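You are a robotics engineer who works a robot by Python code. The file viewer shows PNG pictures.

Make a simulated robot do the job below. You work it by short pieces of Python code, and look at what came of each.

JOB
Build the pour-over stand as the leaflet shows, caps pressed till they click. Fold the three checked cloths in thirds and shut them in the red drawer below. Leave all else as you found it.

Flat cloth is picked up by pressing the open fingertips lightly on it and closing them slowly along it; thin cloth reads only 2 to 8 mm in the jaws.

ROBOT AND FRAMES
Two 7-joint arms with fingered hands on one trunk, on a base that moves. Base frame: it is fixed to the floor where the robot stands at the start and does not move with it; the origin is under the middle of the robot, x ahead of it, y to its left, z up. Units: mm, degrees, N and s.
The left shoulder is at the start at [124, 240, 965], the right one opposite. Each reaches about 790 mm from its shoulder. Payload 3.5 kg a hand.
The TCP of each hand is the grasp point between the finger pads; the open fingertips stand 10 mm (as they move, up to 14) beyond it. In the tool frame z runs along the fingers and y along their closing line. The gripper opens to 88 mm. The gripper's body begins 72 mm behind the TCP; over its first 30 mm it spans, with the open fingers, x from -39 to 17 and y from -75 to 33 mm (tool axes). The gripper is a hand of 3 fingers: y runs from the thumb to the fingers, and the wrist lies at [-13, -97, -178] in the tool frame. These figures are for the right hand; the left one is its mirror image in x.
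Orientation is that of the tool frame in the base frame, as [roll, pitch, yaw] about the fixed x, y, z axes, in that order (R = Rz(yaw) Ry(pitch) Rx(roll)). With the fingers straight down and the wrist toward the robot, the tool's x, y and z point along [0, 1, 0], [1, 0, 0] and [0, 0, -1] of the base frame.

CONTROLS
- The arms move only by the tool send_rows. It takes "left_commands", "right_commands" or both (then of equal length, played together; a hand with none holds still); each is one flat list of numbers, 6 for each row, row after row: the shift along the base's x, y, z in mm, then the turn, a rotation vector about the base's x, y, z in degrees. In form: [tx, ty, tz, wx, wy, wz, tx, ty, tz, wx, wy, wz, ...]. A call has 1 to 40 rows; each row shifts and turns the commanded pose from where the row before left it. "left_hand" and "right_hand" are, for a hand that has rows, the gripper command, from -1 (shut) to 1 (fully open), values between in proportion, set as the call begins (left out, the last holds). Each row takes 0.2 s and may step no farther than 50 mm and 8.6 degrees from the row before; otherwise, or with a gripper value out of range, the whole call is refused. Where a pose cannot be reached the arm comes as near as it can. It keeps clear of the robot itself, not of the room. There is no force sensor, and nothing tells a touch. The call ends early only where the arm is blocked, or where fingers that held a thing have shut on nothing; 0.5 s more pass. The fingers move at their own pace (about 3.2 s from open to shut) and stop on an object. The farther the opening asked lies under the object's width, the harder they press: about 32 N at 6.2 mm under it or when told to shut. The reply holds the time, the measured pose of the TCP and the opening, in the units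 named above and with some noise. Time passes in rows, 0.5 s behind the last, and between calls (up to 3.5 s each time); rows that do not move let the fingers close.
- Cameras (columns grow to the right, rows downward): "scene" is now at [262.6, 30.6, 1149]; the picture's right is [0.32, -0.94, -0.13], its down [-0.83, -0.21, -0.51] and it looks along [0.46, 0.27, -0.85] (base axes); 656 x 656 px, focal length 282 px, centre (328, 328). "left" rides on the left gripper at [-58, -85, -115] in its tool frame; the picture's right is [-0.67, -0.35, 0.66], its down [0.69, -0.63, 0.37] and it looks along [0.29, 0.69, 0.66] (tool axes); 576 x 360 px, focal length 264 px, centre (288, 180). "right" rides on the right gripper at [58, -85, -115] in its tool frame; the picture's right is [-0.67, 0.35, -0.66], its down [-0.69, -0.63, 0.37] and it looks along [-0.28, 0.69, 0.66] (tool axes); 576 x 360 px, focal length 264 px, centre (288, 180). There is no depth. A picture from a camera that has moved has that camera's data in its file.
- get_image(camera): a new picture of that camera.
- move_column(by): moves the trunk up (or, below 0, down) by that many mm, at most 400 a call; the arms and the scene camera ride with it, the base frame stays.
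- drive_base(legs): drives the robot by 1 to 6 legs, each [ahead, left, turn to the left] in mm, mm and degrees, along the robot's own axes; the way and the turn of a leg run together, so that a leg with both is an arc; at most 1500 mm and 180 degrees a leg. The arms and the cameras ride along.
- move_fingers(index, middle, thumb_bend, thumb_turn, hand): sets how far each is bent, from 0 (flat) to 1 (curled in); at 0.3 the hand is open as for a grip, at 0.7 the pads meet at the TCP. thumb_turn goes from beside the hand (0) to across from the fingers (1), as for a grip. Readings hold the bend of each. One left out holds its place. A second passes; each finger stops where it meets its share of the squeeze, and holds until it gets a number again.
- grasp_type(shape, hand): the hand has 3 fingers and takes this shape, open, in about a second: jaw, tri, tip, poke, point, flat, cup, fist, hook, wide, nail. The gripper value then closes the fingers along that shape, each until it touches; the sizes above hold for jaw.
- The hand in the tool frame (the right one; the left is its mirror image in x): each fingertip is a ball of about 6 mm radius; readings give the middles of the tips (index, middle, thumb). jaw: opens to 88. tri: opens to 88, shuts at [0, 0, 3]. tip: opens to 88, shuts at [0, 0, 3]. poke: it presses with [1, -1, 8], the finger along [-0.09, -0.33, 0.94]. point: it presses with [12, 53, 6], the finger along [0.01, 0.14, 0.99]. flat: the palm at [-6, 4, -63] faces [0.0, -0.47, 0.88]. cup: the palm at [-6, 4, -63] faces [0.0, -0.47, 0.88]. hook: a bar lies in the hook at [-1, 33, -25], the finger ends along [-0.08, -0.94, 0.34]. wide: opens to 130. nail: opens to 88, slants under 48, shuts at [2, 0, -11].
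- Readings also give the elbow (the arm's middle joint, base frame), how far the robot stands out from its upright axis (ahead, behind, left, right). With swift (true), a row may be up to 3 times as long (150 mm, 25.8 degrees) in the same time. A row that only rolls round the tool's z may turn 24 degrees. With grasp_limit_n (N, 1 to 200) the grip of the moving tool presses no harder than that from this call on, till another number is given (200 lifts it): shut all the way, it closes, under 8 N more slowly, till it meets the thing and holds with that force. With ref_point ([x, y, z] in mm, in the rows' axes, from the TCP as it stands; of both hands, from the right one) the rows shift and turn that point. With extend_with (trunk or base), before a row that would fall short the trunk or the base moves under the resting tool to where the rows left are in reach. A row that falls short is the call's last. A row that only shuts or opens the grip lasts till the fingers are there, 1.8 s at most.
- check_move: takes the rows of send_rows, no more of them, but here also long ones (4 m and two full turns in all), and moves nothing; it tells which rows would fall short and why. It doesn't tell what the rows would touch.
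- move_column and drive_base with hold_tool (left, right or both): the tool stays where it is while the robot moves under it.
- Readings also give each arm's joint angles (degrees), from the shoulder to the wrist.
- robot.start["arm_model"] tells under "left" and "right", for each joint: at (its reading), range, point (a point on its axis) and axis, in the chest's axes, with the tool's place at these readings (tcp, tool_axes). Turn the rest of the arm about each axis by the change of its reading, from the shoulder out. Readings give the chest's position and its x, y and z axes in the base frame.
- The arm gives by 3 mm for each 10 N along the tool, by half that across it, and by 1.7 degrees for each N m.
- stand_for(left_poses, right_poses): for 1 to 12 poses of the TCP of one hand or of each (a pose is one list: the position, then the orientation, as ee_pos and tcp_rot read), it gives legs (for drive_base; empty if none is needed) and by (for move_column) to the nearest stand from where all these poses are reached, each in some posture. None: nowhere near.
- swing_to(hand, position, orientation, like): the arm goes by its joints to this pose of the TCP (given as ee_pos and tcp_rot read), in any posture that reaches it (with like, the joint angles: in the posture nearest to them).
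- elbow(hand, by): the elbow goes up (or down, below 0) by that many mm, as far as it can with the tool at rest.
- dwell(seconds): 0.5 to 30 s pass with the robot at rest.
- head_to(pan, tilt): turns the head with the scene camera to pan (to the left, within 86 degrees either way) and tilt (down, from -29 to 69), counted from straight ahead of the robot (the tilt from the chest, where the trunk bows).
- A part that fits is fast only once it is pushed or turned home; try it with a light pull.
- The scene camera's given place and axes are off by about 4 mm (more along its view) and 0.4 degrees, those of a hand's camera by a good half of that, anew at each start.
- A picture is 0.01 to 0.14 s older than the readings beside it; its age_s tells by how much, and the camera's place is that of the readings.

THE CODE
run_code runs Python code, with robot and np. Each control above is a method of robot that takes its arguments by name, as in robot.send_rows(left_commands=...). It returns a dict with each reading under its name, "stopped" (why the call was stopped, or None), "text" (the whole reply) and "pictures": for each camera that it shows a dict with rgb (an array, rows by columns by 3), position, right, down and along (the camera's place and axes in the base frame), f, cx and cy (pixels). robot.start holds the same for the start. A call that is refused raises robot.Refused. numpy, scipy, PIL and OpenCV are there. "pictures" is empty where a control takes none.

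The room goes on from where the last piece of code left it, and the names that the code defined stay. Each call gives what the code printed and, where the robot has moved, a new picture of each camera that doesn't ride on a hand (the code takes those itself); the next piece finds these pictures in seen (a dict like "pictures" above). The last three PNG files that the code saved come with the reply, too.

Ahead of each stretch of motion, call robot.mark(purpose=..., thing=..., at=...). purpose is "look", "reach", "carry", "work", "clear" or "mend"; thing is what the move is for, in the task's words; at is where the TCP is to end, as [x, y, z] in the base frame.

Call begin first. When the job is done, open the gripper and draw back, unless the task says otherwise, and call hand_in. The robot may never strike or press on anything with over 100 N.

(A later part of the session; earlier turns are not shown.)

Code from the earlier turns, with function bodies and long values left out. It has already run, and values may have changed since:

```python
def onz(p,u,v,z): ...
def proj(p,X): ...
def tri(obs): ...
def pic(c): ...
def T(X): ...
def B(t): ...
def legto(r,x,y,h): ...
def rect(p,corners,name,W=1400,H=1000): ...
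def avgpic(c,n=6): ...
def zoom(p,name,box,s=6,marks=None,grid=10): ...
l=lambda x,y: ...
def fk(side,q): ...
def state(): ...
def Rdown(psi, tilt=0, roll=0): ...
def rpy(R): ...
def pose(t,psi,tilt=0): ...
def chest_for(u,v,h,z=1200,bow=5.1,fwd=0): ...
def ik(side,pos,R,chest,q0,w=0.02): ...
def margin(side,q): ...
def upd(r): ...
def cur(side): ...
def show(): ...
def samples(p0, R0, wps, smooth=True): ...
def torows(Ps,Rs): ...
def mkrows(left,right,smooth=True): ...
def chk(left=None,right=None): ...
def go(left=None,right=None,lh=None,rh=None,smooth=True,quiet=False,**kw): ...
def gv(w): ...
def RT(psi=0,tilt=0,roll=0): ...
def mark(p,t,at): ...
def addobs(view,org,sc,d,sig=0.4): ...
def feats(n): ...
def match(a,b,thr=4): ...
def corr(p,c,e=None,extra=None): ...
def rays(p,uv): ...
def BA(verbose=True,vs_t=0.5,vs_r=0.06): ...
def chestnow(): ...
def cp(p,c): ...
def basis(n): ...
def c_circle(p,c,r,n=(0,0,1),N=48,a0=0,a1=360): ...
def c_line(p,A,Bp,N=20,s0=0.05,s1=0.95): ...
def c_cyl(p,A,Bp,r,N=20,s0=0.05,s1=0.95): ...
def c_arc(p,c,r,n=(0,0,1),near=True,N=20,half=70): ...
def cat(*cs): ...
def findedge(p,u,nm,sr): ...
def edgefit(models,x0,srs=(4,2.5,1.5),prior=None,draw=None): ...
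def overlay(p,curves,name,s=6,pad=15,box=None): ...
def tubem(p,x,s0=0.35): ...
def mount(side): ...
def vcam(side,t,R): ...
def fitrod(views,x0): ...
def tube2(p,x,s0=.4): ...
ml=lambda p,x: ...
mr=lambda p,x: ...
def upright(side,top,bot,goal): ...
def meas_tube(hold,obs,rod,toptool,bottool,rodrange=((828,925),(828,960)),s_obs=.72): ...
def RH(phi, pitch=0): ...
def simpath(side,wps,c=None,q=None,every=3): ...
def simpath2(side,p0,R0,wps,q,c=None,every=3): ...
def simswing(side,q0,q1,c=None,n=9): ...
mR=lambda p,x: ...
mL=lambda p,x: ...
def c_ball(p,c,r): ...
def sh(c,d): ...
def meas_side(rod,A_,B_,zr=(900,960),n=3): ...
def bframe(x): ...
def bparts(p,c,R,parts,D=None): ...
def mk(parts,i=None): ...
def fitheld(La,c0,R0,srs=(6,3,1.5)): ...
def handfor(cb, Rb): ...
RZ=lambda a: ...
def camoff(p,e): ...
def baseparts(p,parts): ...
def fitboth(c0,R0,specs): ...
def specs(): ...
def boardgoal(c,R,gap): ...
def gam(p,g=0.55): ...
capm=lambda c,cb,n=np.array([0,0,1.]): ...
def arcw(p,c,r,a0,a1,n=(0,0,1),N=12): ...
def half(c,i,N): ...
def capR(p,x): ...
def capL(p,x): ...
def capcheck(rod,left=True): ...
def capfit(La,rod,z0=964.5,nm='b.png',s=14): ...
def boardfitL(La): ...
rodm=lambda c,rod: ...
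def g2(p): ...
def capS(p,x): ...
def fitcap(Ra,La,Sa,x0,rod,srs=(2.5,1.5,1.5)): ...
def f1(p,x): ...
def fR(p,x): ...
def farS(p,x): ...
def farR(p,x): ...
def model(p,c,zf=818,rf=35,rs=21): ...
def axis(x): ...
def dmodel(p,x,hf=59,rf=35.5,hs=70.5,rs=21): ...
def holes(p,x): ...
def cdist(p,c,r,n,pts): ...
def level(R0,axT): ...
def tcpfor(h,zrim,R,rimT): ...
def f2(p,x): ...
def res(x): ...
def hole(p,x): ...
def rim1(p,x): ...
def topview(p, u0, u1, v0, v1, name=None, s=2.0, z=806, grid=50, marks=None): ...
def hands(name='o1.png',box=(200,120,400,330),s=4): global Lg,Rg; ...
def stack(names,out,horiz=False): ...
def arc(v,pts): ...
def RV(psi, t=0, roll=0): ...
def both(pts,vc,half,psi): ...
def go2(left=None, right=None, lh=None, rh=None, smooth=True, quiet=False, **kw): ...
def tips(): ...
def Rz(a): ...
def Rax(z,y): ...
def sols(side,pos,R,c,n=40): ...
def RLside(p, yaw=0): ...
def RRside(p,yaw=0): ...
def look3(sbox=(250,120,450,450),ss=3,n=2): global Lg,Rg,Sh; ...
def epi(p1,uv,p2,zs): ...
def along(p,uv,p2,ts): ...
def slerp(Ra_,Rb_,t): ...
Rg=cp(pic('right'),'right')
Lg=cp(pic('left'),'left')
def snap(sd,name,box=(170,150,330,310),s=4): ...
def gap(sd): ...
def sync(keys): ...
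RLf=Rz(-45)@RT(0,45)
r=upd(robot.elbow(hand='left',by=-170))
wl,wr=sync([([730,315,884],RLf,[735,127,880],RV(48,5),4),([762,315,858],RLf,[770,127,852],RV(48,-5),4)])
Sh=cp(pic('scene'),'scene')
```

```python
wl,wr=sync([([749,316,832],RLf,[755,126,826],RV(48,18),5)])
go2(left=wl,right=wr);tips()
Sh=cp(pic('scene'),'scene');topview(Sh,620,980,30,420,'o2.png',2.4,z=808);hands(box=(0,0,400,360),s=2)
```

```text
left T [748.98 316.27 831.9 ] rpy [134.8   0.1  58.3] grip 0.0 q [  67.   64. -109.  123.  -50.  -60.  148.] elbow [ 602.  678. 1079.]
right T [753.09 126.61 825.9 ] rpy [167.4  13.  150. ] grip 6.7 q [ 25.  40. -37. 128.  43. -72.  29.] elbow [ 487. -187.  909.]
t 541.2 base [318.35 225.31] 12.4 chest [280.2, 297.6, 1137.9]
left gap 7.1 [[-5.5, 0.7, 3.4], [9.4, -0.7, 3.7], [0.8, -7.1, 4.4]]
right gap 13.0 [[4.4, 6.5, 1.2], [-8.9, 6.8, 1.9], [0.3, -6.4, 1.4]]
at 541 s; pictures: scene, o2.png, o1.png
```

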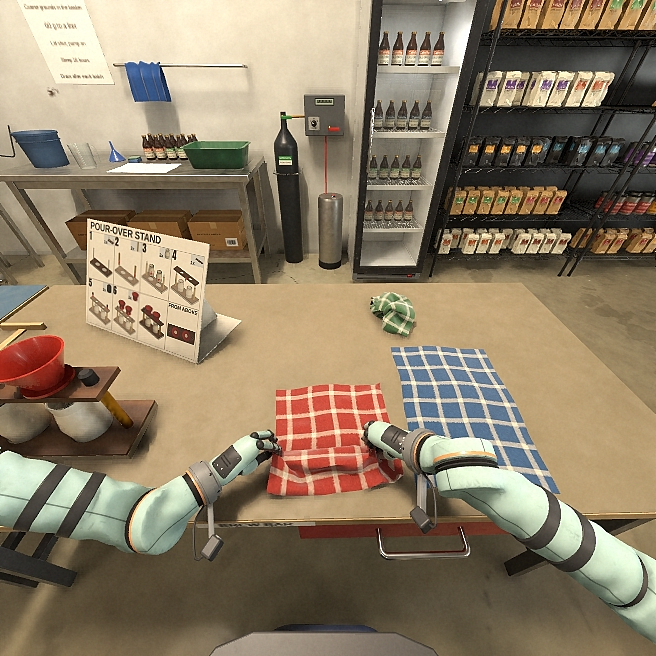

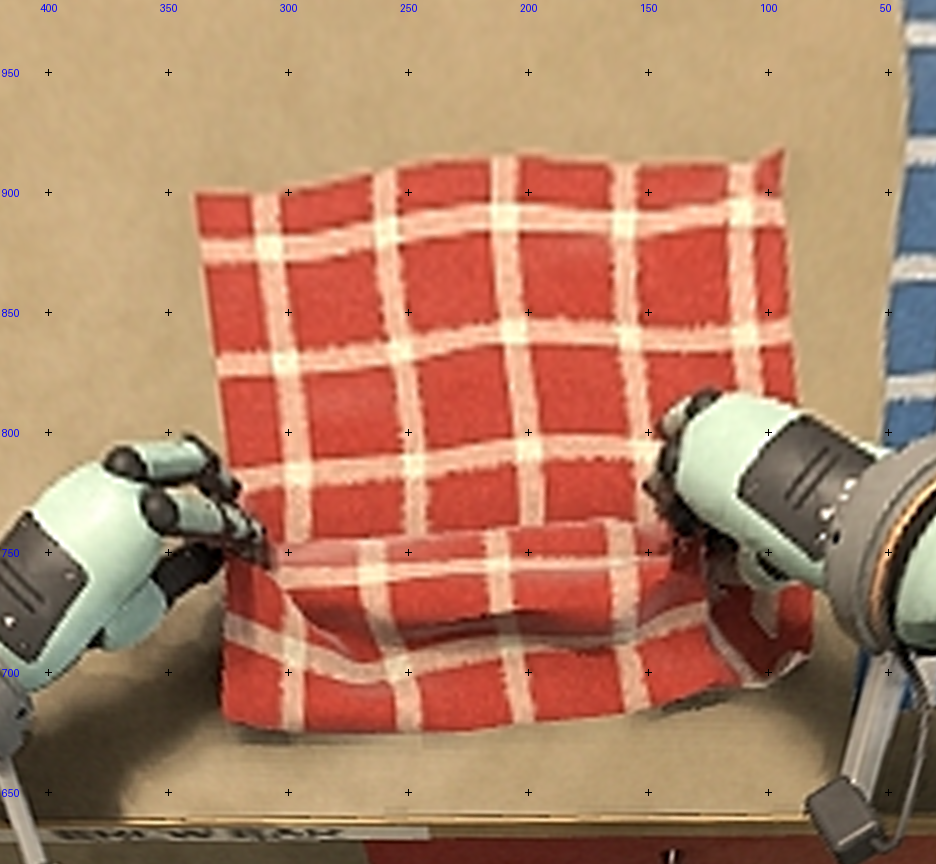

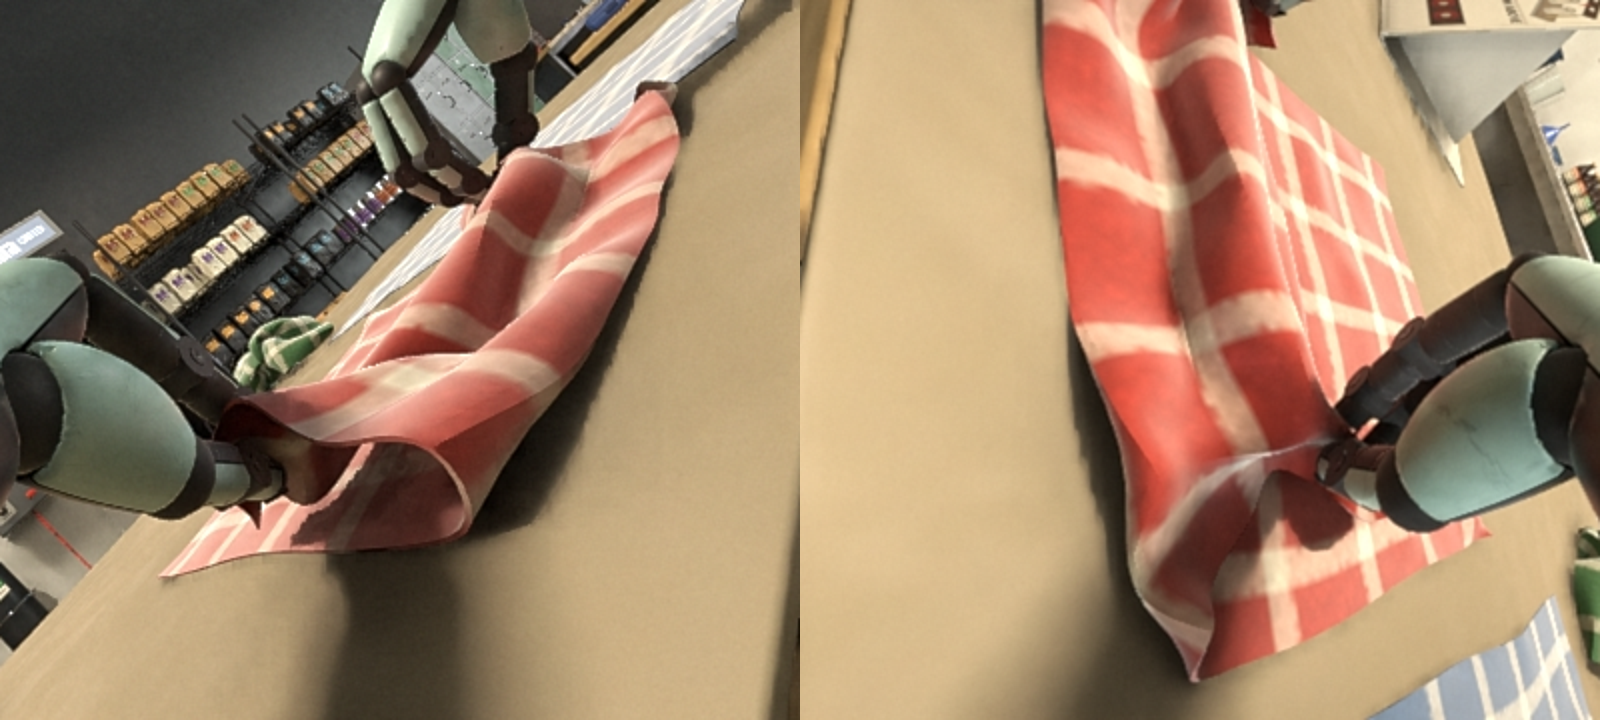

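```python
wl,wr=sync([([763,319,832],RLf,[772,121,824],RV(48,18),4)])
go2(left=wl,right=wr,quiet=True)
Sh=cp(pic('scene'),'scene');topview(Sh,620,980,30,420,'a.png',2,z=808)
mark('clear','red checked cloth',B([800,222,880]))
wl,wr=sync([(None,None,None,None,3),([760,350,838],RLf,[778,112,850],RV(48,12),3),([790,365,885],slerp(RLf,RV(-50),.5),[815,110,885],RV(50,5),5)])
go2(left=wl,right=wr,lh=gv(40),rh=gv(40))
Sh=cp(pic('scene'),'scene');topview(Sh,620,980,30,420,'b.png',2,z=808);stack(['a.png','b.png'],'o2.png',True);hands(box=(0,0,400,360),s=2)
```

```text
left T [789.8 365.5 884.6] rpy [157.3  -0.6  55.8] grip 38.9 q [  99.   75. -122.  126.  -26.  -28.  132.] elbow [ 600.  682. 1208.]
right T [812.68 110.89 885.1 ] rpy [176.4   3.4 152.9] grip 38.6 q [ 45.  46. -34. 115.  77. -82.  30.] elbow [ 573. -192.  979.]
t 545.8 base [318.35 225.31] 12.4 chest [280.7, 297.6, 1138.7]
at 546 s; pictures: scene, o2.png, o1.png
```

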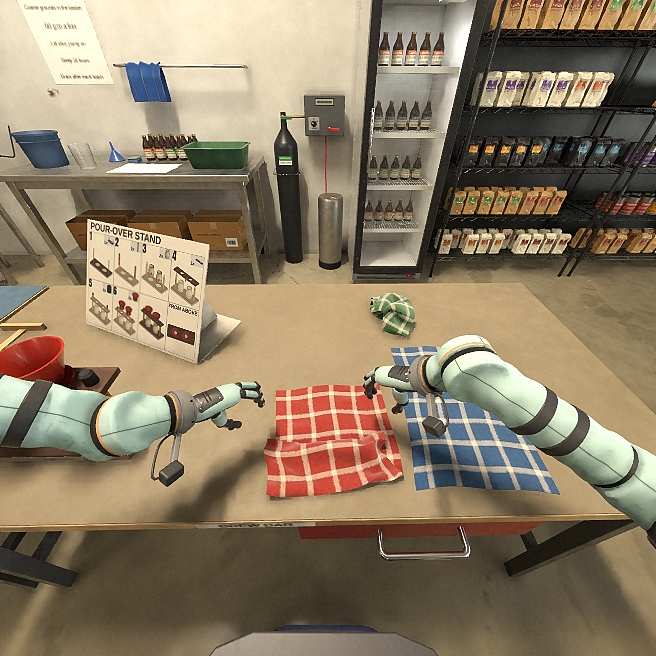

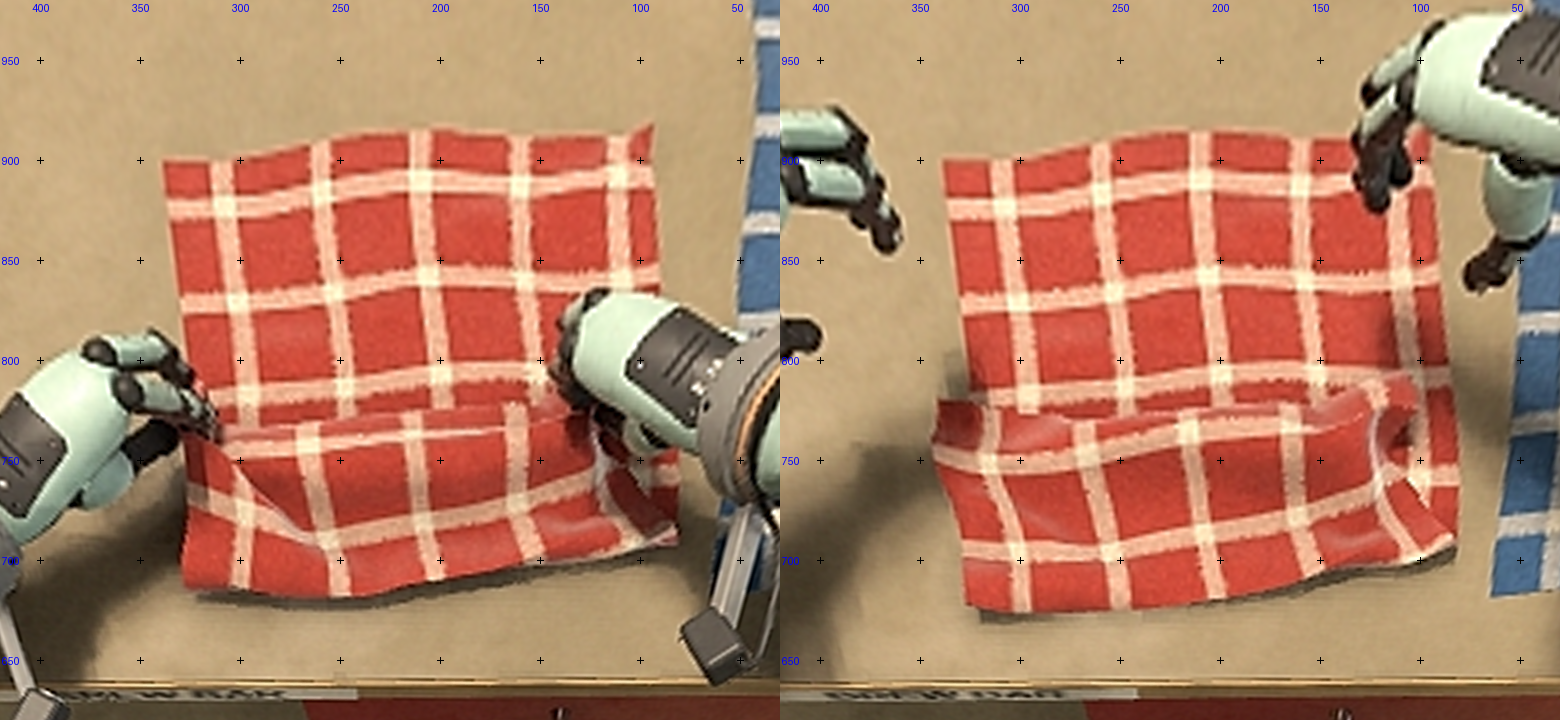

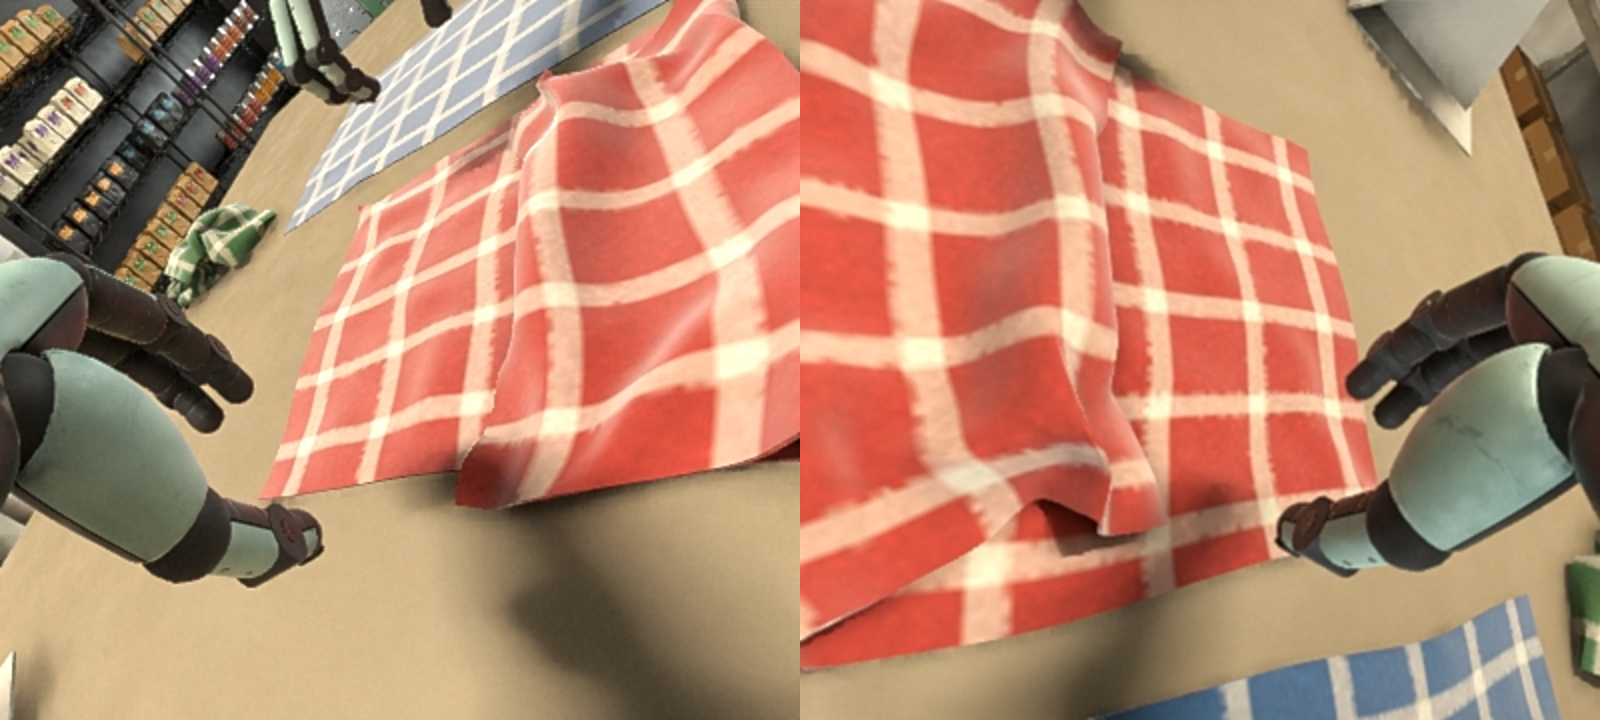

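```python
r=upd(robot.elbow(hand='left',by=-150));print(r['stopped']);show()
RL,RR=RV(-87),RV(92)
wl,wr=sync([([888,309,850],RL,[900,124,850],RR,9)])
chk(left=wl,right=wr);simpath('left',wl,every=3);simpath('right',wr,every=3)
```

```text
None
left T [790.35 365.68 884.4 ] rpy [157.5  -0.5  55.8] grip 38.9 q [ 41.  72. -50. 125.  49. -32.  39.] elbow [ 529.  723. 1058.]
right T [812.44 111.15 885.  ] rpy [176.4   3.4 152.9] grip 38.6 q [ 45.  46. -34. 115.  77. -82.  30.] elbow [ 573. -192.  978.]
t 547.5 base [318.35 225.31] 12.4 chest [280.2, 297.8, 1138.7]
9 every row is in reach
left fingertips at the last pose, as now bent (base frame): [[797.0, 475.0, 846.0], [812.0, 479.0, 847.0], [787.0, 527.0, 847.0]]
right fingertips at the last pose, as now bent (base frame): [[838.0, 348.0, 847.0], [851.0, 352.0, 847.0], [856.0, 298.0, 847.0]]
0 [790. 366. 884.] [ 42.  71. -51. 124.  50. -31.  38.] 0.0 elb [ 530.  722. 1058.] wr [ 692.  489. 1012.]
3 [823. 347. 873.] [ 61.  67. -66. 110.  86. -30.   2.] 0.0 elb [ 587.  692. 1086.] wr [ 761.  472. 1020.]
6 [855. 328. 861.] [ 67.  56. -65.  93. 112. -48. -23.] 0.0 elb [ 629.  645. 1073.] wr [ 829.  444. 1026.]
9 [888. 309. 850.] [ 74.  42. -66.  71. 126. -68. -36.] 0.0 elb [ 669.  578. 1069.] wr [ 896.  406. 1028.]
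0 [812. 111. 885.] [ 45.  45. -35. 114.  77. -82.  30.] 0.0 elb [ 574. -190.  977.] wr [ 745.   27. 1057.]
3 [842. 115. 873.] [ 50.  42. -35. 100.  91. -80.   6.] 0.0 elb [ 595. -170.  982.] wr [ 800.   20. 1048.]
6 [871. 120. 862.] [ 56.  36. -35.  82. 103. -86. -16.] 0.0 elb [ 622. -136.  990.] wr [ 858.   20. 1038.]
9 [900. 124. 850.] [ 64.  28. -35.  60. 113. -97. -35.] 0.0 elb [ 653.  -87. 1010.] wr [ 916.   28. 1028.]
at 548 s; pictures: scene
```

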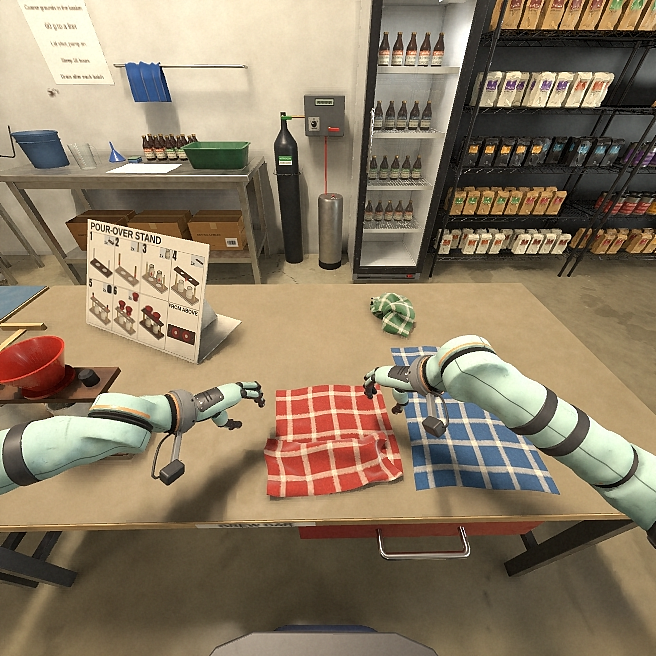

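```python
mark('reach','red checked cloth',B([895,216,809]))
go2(left=wl,right=wr,lh=gv(37),rh=gv(37));tips()
def corners(cL,cR,z=805,h=55):
    global Lg,Rg
    Lg=cp(pic('left'),'left');Rg=cp(pic('right'),'right')
    topview(Lg,cL[0]-h,cL[0]+h,cL[1]-h,cL[1]+h,'a.png',s=6,z=z,grid=10);topview(Rg,cR[0]-h,cR[0]+h,cR[1]-h,cR[1]+h,'b.png',s=6,z=z,grid=10);stack(['a.png','b.png'],'o1.png',True)
corners((885,310),(895,120))
```

```text
left T [887.75 308.62 849.3 ] rpy [179.7   0.3  16.2] grip 36.8 q [ 77.  45. -72.  73. 129. -63. -38.] elbow [ 672.  583. 1086.]
right T [898.4  124.52 849.4 ] rpy [ 179.7   -0.4 -164.8] grip 36.6 q [ 64.  30. -37.  62. 115. -95. -34.] elbow [ 653.  -97. 1013.]
t 550.2 base [318.35 225.31] 12.4 chest [281.9, 297.8, 1138.6]
left gap 49.8 [[-5.0, 24.7, 4.0], [8.8, 25.2, 2.6], [0.6, -24.8, 2.9]]
right gap 50.2 [[4.7, 25.5, 3.2], [-8.7, 25.6, 3.5], [0.2, -24.7, 3.9]]
at 550 s; pictures: scene, o1.png
```

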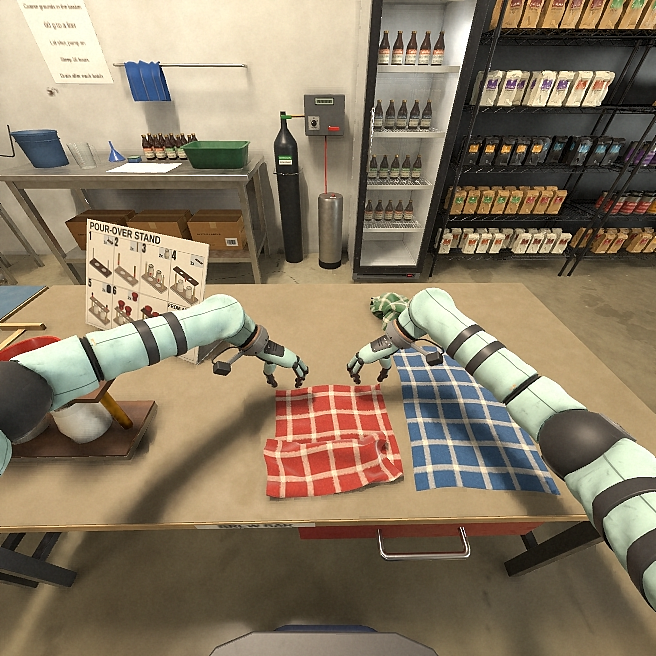

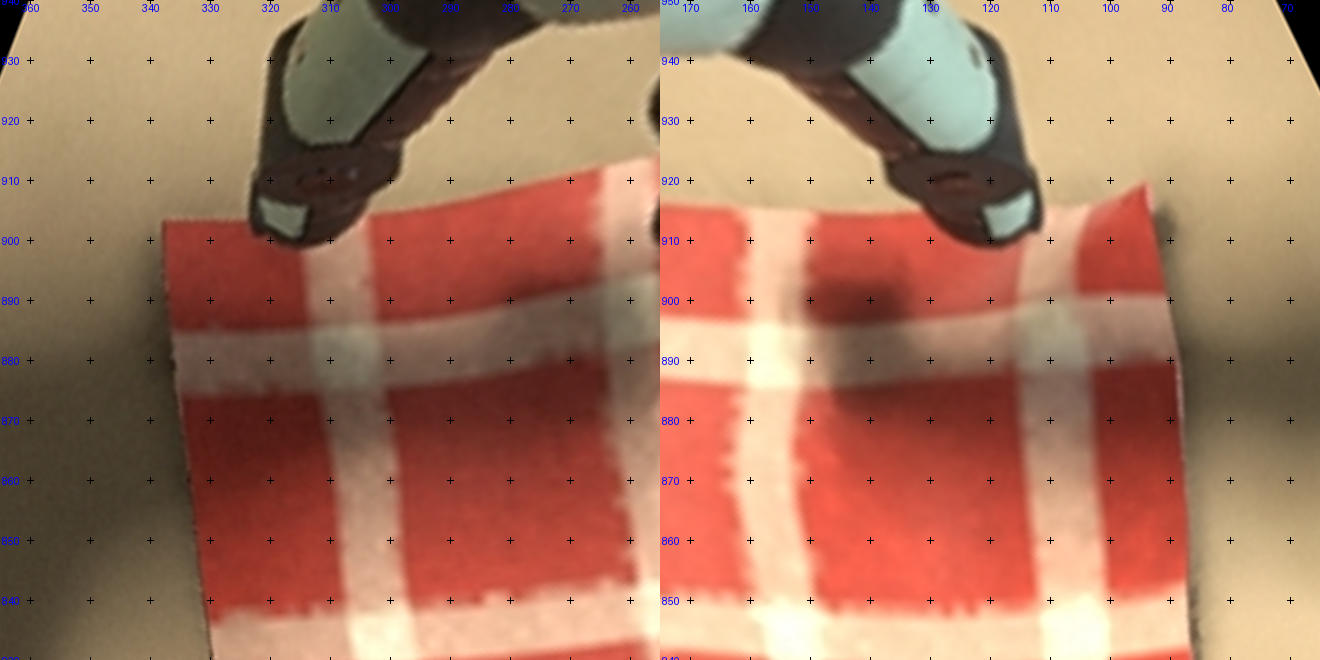

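```python
def pinch2(aL,RL,aR,RR,zp=808.3,inw=17,z0=823):
    yl=RL[:,1]*inw;yr=RR[:,1]*inw;yl[2]=yr[2]=0
    go2(left=[(B([*aL,z0]),RL,14),(B([*aL,zp]),RL,6)],right=[(B([*aR,z0]),RR,14),(B([*aR,zp]),RR,6)],quiet=True)
    print('pressed',T(cur('left')[0]),T(cur('right')[0]),round(gap('left'),1),round(gap('right'),1))
    go2(left=[(B([*aL,zp])+yl,RL,max(inw,1)/4),('wait',1)],right=[(B([*aR,zp])+yr,RR,max(inw,1)/4),('wait',1)],lh=gv(14),rh=gv(14),grasp_limit_n=7,smooth=False,quiet=True)
    print('half',round(gap('left'),1),round(gap('right'),1))
    go2(left=[('wait',5)],right=[('wait',5)],lh=-1,rh=-1,smooth=False);tips()
pinch2([892,307.5],RV(-85),[902.5,119.5],RV(90))
hands(box=(150,130,350,330),s=3)
```

```text
pressed [892.12 307.09 811.8 ] [900.29 120.28 810.9 ] 51.2 49.9
half 18.4 19.4
left T [893.84 289.34 810.2 ] rpy [179.4  -0.1  18.1] grip 11.5 q [ 74.  39. -72.  67. 126. -60. -40.] elbow [ 674.  560. 1060.]
right T [900.49 137.48 809.3 ] rpy [ 179.6   -0.2 -166.7] grip 10.8 q [ 62.  26. -37.  57. 110. -89. -39.] elbow [649. -78. 996.]
t 554.8 base [318.35 225.31] 12.4 chest [280.5, 297.4, 1138.7]
left gap 13.4 [[-4.5, 6.6, 1.6], [9.1, 8.7, 2.3], [-0.8, -5.7, -0.2]]
right gap 13.0 [[4.4, 8.4, 1.6], [-9.1, 8.3, 2.1], [0.3, -4.7, -0.2]]
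at 555 s; pictures: scene, o1.png
```

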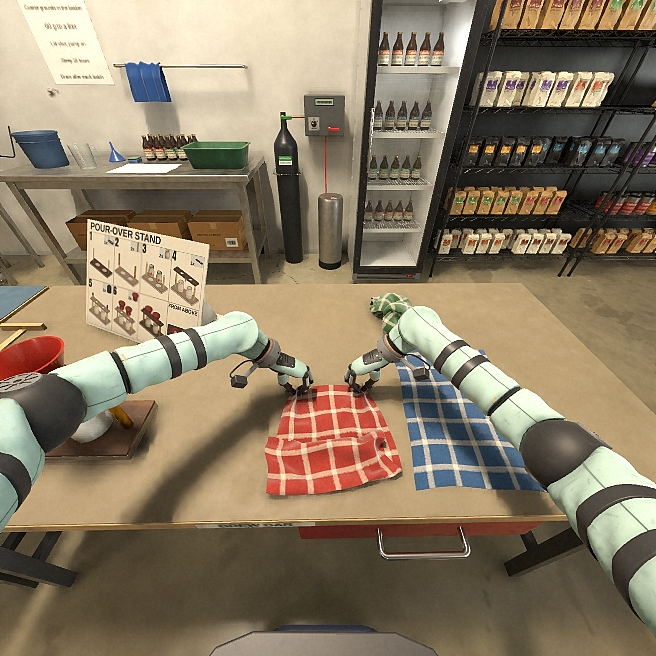

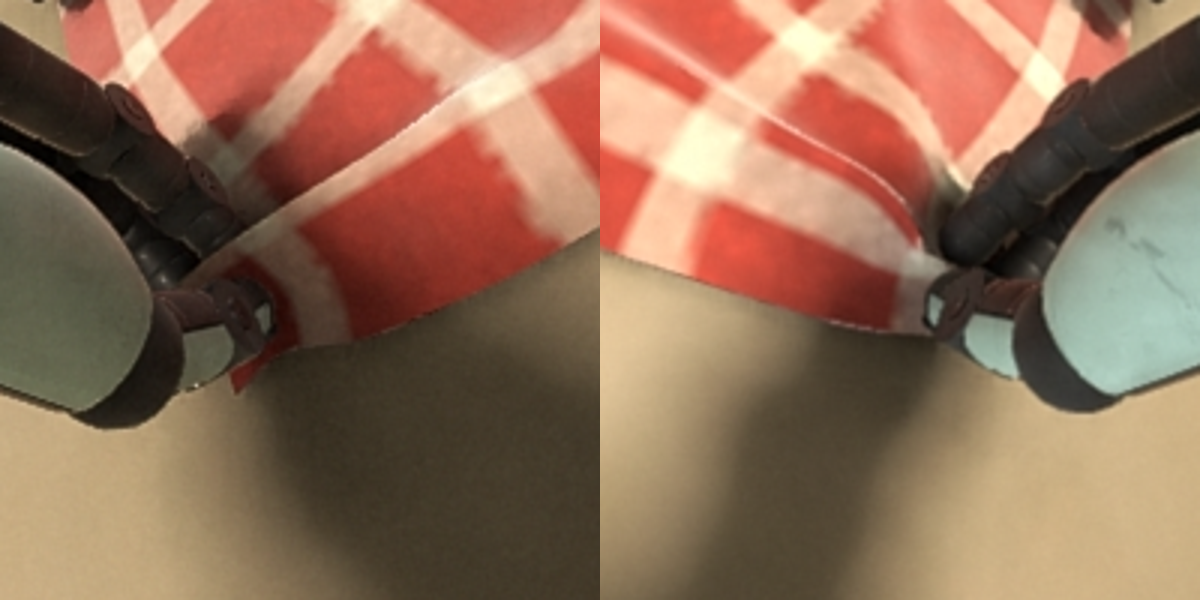

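```python
mark('work','red checked cloth',B([700,205,832]))
wl,wr=sync([([880,289,835],RV(-85,5),[887,137,835],RV(90,5),3)])
go2(left=wl,right=wr,quiet=True);tips()
wl,wr=sync([([845,287,875],RV(-85,18),[853,135,875],RV(90,18),3),([795,284,903],RV(-85,33),[805,132,903],RV(90,33),4),([735,282,868],RV(-85,50),[749,130,868],RV(90,50),4),([692,280,836],RV(-85,62),[707,128,836],RV(90,62),4)])
t=chk(left=wl,right=wr);simpath('left',wl,every=5);simpath('right',wr,every=5)
hands(box=(100,100,350,350),s=2)
```

```text
left gap 13.4 [[-4.5, 6.6, 1.6], [9.1, 8.7, 2.3], [-0.8, -5.7, -0.2]]
right gap 13.0 [[4.4, 8.4, 1.6], [-9.1, 8.3, 2.1], [0.3, -4.7, -0.2]]
15 every row is in reach
left fingertips at the last pose, as now bent (base frame): [[611.0, 423.0, 831.0], [618.0, 423.0, 843.0], [608.0, 435.0, 834.0]]
right fingertips at the last pose, as now bent (base frame): [[657.0, 292.0, 830.0], [663.0, 294.0, 843.0], [660.0, 279.0, 835.0]]
0 [881. 289. 835.] [ 76.  45. -75.  79. 119. -52. -34.] 0.0 elb [ 671.  584. 1080.] wr [ 869.  387. 1012.]
5 [820. 286. 889.] [ 73.  58. -73. 115.  71. -45.   1.] 0.0 elb [ 638.  645. 1099.] wr [ 747.  383. 1051.]
10 [750. 283. 877.] [ 51.  56. -66. 135.  28. -60.  20.] 0.0 elb [ 587.  665. 1015.] wr [ 626.  380. 1004.]
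15 [692. 280. 836.] [ 31.  50. -73. 137. -14. -61.  20.] 0.0 elb [512. 663. 940.] wr [537. 378. 923.]
0 [886. 137. 834.] [ 60.  31. -37.  71. 107. -87. -33.] 0.0 elb [ 639. -107.  990.] wr [ 885.   40. 1012.]
5 [829. 134. 889.] [ 47.  41. -33. 109.  86. -79. -22.] 0.0 elb [ 586. -171.  968.] wr [ 764.   37. 1055.]
10 [763. 131. 877.] [ 26.  41. -32. 132.  54. -70. -25.] 0.0 elb [ 493. -190.  912.] wr [ 644.   34. 1010.]
15 [707. 128. 836.] [  3.  38. -37. 136.  20. -45. -42.] 0.0 elb [ 374. -186.  882.] wr [556.  31. 931.]
at 556 s; pictures: scene, o1.png
```

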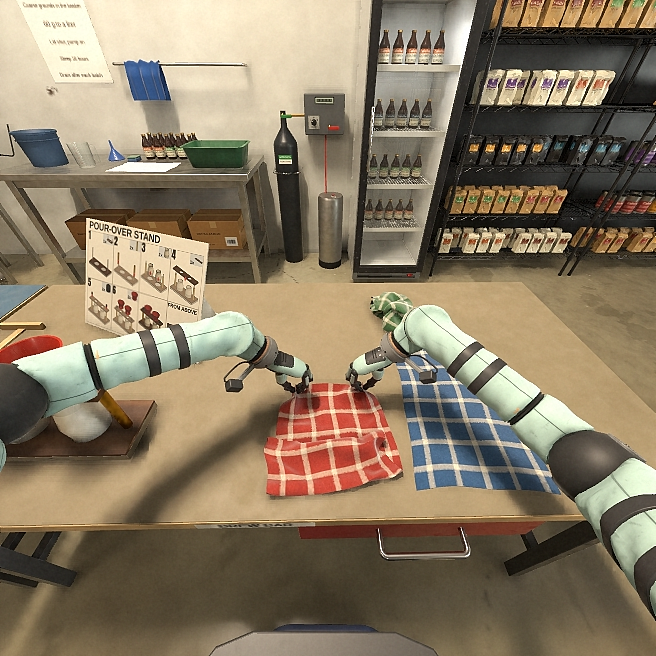

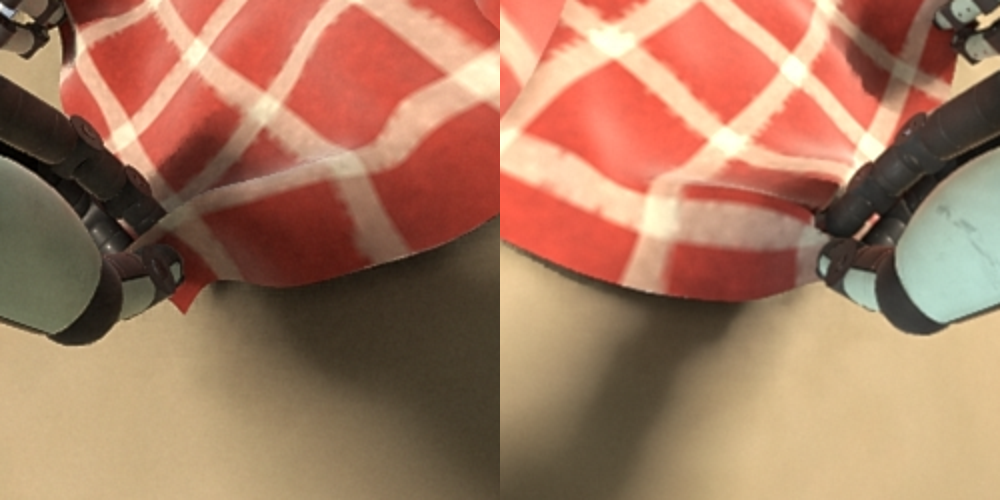

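```python
wl,wr=sync([([845,287,875],RV(-85,18),[853,135,875],RV(90,18),3),([795,284,903],RV(-85,33),[805,132,903],RV(90,33),4),([737,282,870],RV(-85,47),[751,130,870],RV(90,47),4),([698,281,840],RV(-85,56),[713,129,840],RV(90,56),4)])
go2(left=wl,right=wr);tips()
Sh=cp(pic('scene'),'scene');topview(Sh,620,900,30,420,'o2.png',2.6,z=815);hands(box=(0,0,400,360),s=2)
```

```text
left T [698.13 280.88 839.5 ] rpy [172.6 -55.5  21.9] grip 10.8 q [ 39.  52. -75. 139.  -3. -64.  25.] elbow [544. 665. 966.]
right T [711.21 129.27 839.7 ] rpy [ 179.5   55.4 -166.9] grip 10.8 q [  8.  39. -36. 137.  30. -54. -36.] elbow [ 400. -191.  887.]
t 560.0 base [318.35 225.31] 12.4 chest [279.9, 297.3, 1137.3]
left gap 13.4 [[-4.5, 6.6, 1.6], [9.1, 8.7, 2.3], [-0.8, -5.7, -0.2]]
right gap 13.4 [[4.4, 8.4, 1.6], [-9.1, 8.3, 2.1], [-0.4, -5.0, -0.1]]
at 560 s; pictures: scene, o2.png, o1.png
```

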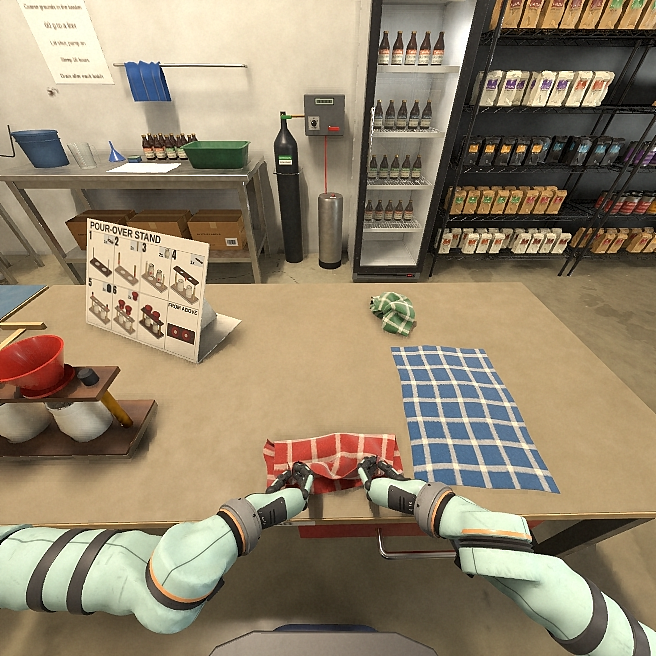

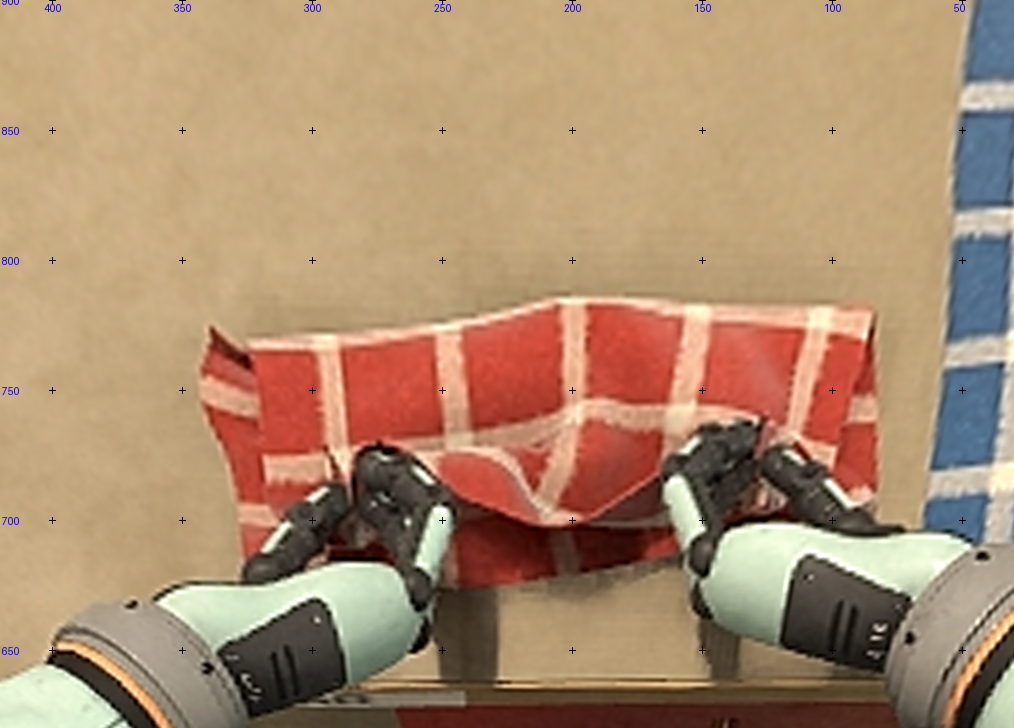

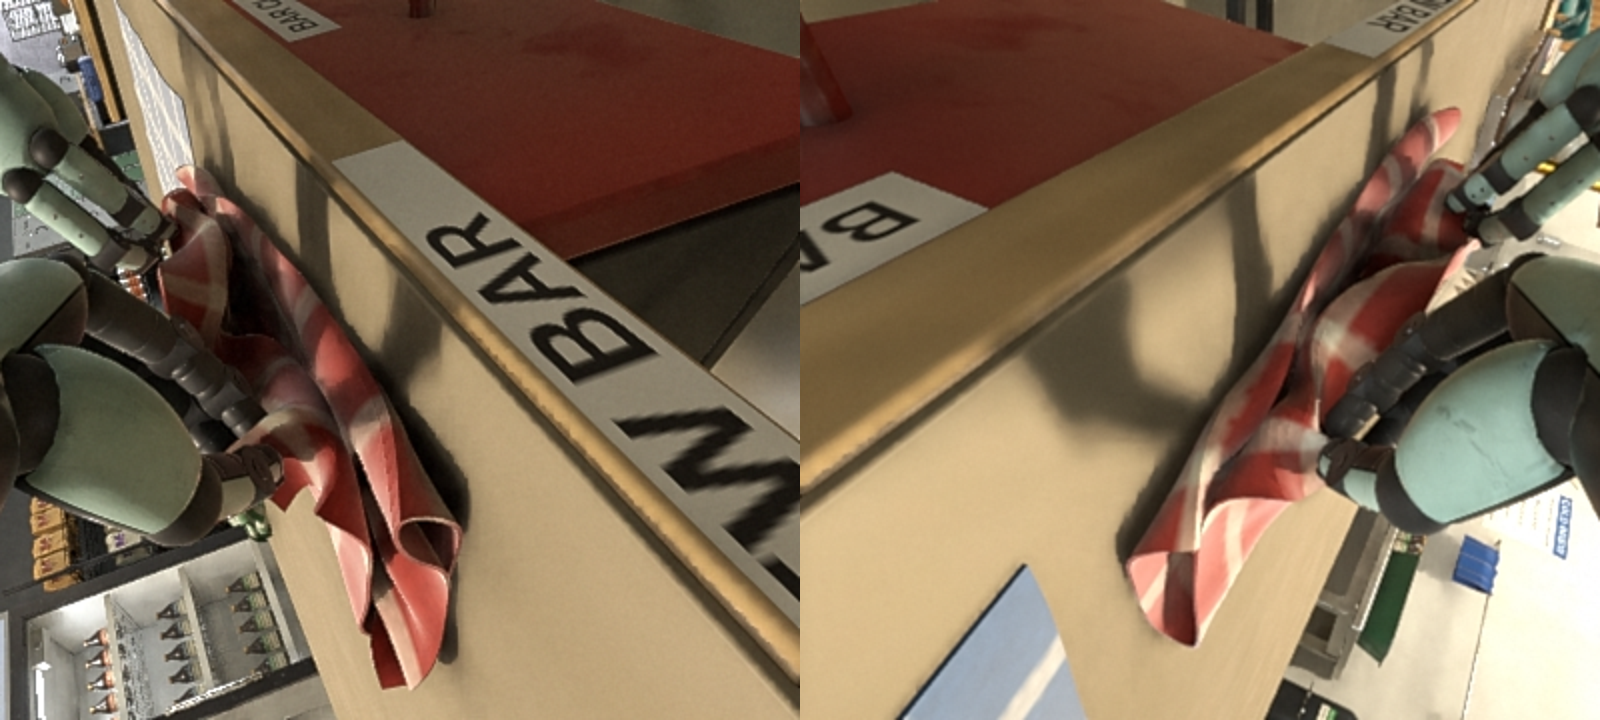

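```python
wl,wr=sync([([678,293,838],RV(-85,58),[694,117,838],RV(90,58),5)])
chk(left=wl,right=wr);go2(left=wl,right=wr);tips()
Sh=cp(pic('scene'),'scene');topview(Sh,620,900,30,420,'o2.png',2.6,z=815);hands(box=(0,0,400,360),s=2)
```

```text
5 every row is in reach
left fingertips at the last pose, as now bent (base frame): [[595.0, 431.0, 833.0], [602.0, 432.0, 845.0], [591.0, 444.0, 837.0]]
right fingertips at the last pose, as now bent (base frame): [[646.0, 279.0, 833.0], [653.0, 281.0, 845.0], [650.0, 266.0, 838.0]]
left T [677.68 292.72 837.5 ] rpy [172.  -57.3  22.3] grip 10.8 q [ 35.  54. -76. 141. -10. -64.  25.] elbow [522. 677. 962.]
right T [692.24 117.05 837.3 ] rpy [-179.6   57.8 -166.1] grip 10.8 q [  2.  42. -35. 140.  26. -49. -39.] elbow [ 372. -202.  895.]
t 561.9 base [318.35 225.31] 12.4 chest [279.5, 297.2, 1137.3]
left gap 13.4 [[-4.5, 6.6, 1.6], [9.1, 8.7, 2.3], [-0.8, -5.7, -0.2]]
right gap 13.4 [[4.4, 8.4, 1.6], [-9.1, 8.3, 2.1], [-0.4, -5.0, -0.1]]
at 562 s; pictures: scene, o2.png, o1.png
```

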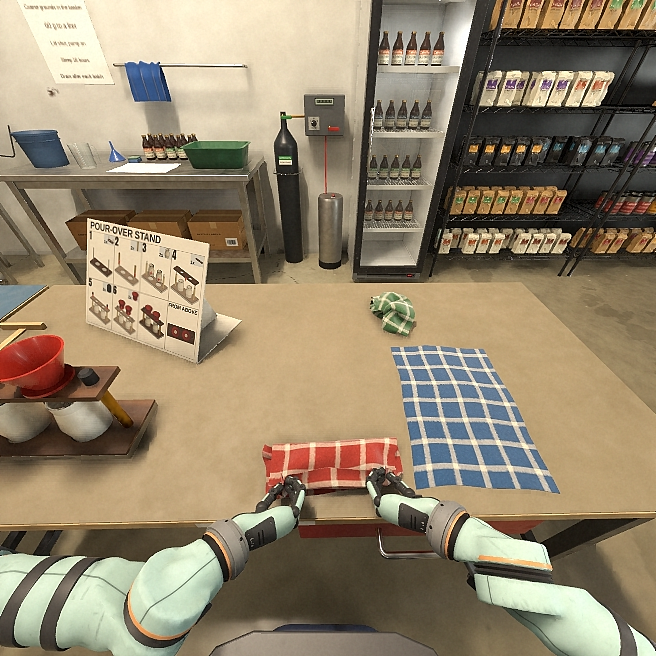

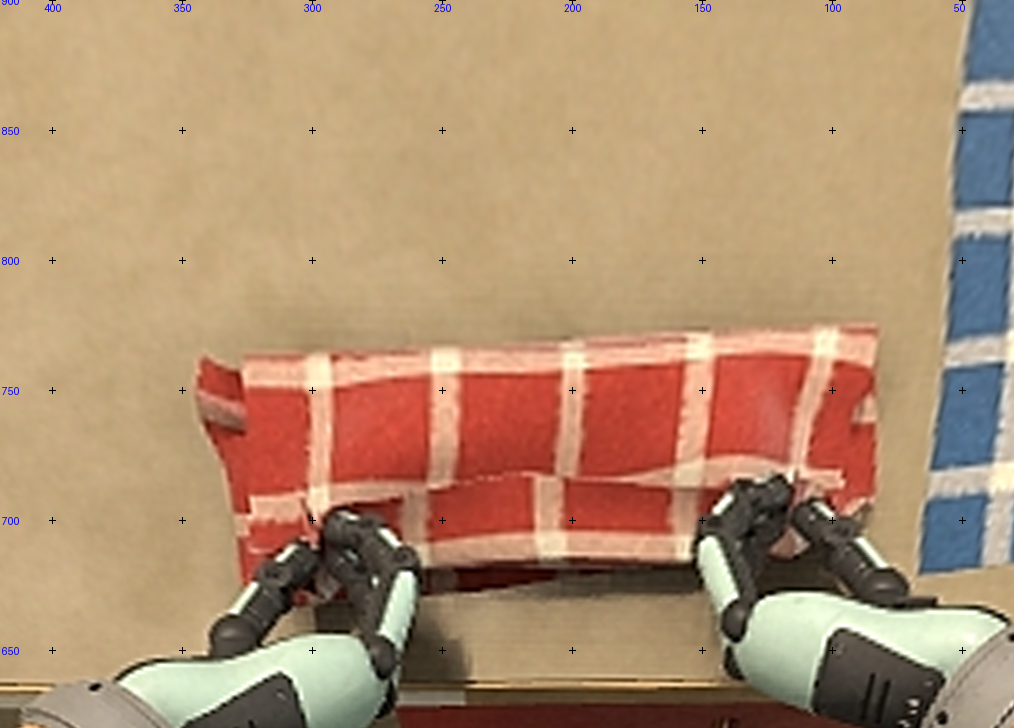

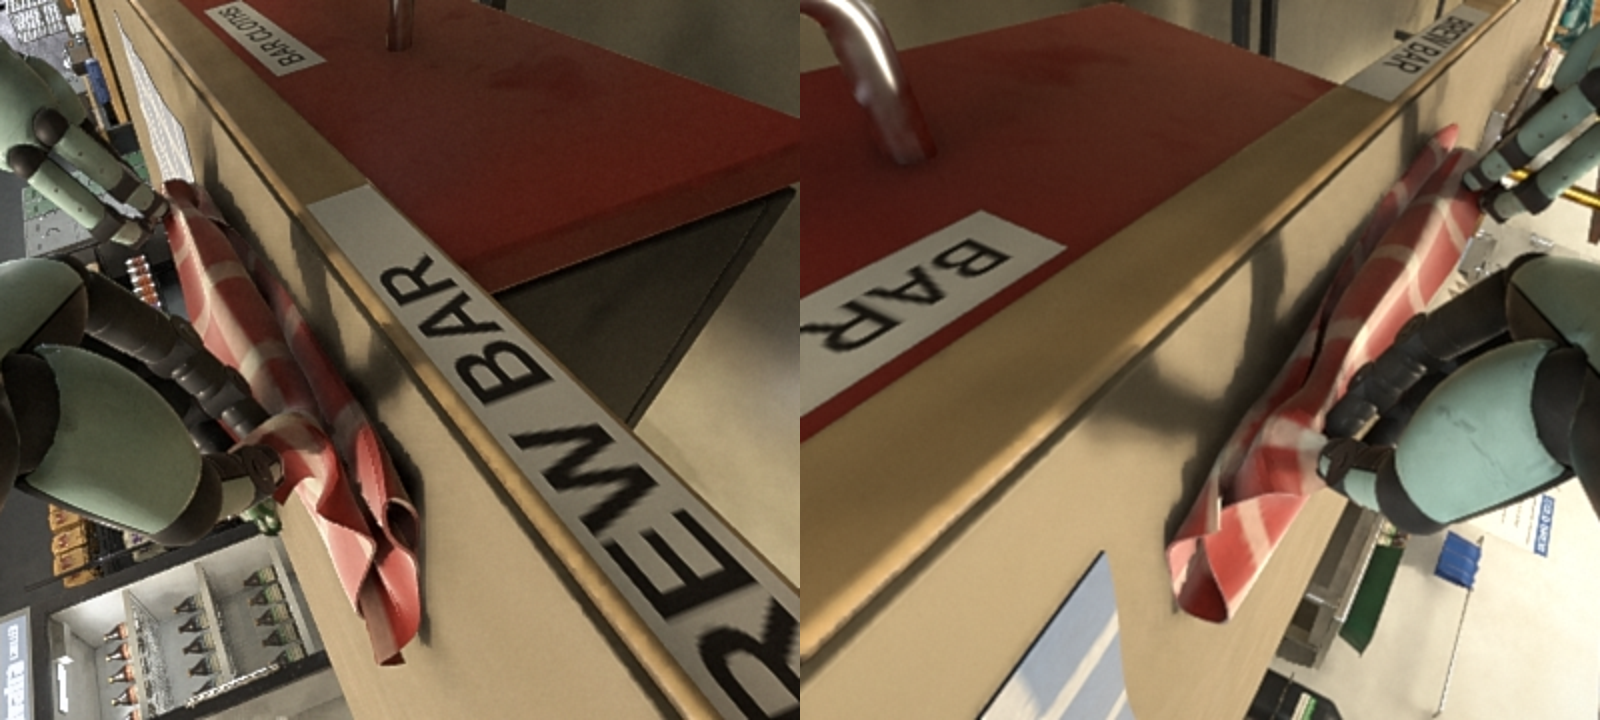

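```python
wl,wr=sync([([700,305,1000],RV(-85,42),[704,129,1000],RV(88,42),8),([690,313,1200],RV(-88,32),[690,137,1200],RV(88,32),10),([688,313,1165],RV(-88,32),[688,137,1165],RV(88,32),3),([1015,313,838],RV(-88,40),[1015,137,838],RV(88,40),20)])
chk(left=wl,right=wr);simpath('left',wl,every=5);simpath('right',wr,every=5)
```

```text
Traceback (most recent call last):
  File "code163", line 2, in <module>
    chk(left=wl,right=wr);simpath('left',wl,every=5);simpath('right',wr,every=5)
    ~~~^^^^^^^^^^^^^^^^^^
  File "code12", line 39, in chk
    t=robot.check_move(**{sd+'_commands':[float(x) for r in v for x in r] for sd,v in rows.items()})['text'];print(n,t);return t
      ~~~~~~~~~~~~~~~~^^^^^^^^^^^^^^^^^^^^^^^^^^^^^^^^^^^^^^^^^^^^^^^^^^^^^^^^^^^^^^^^^^^^^^^^^^^^^^
Refused: commands must be a list of 6 to 240 entries
at 562 s; pictures: none, as the robot has not moved
```

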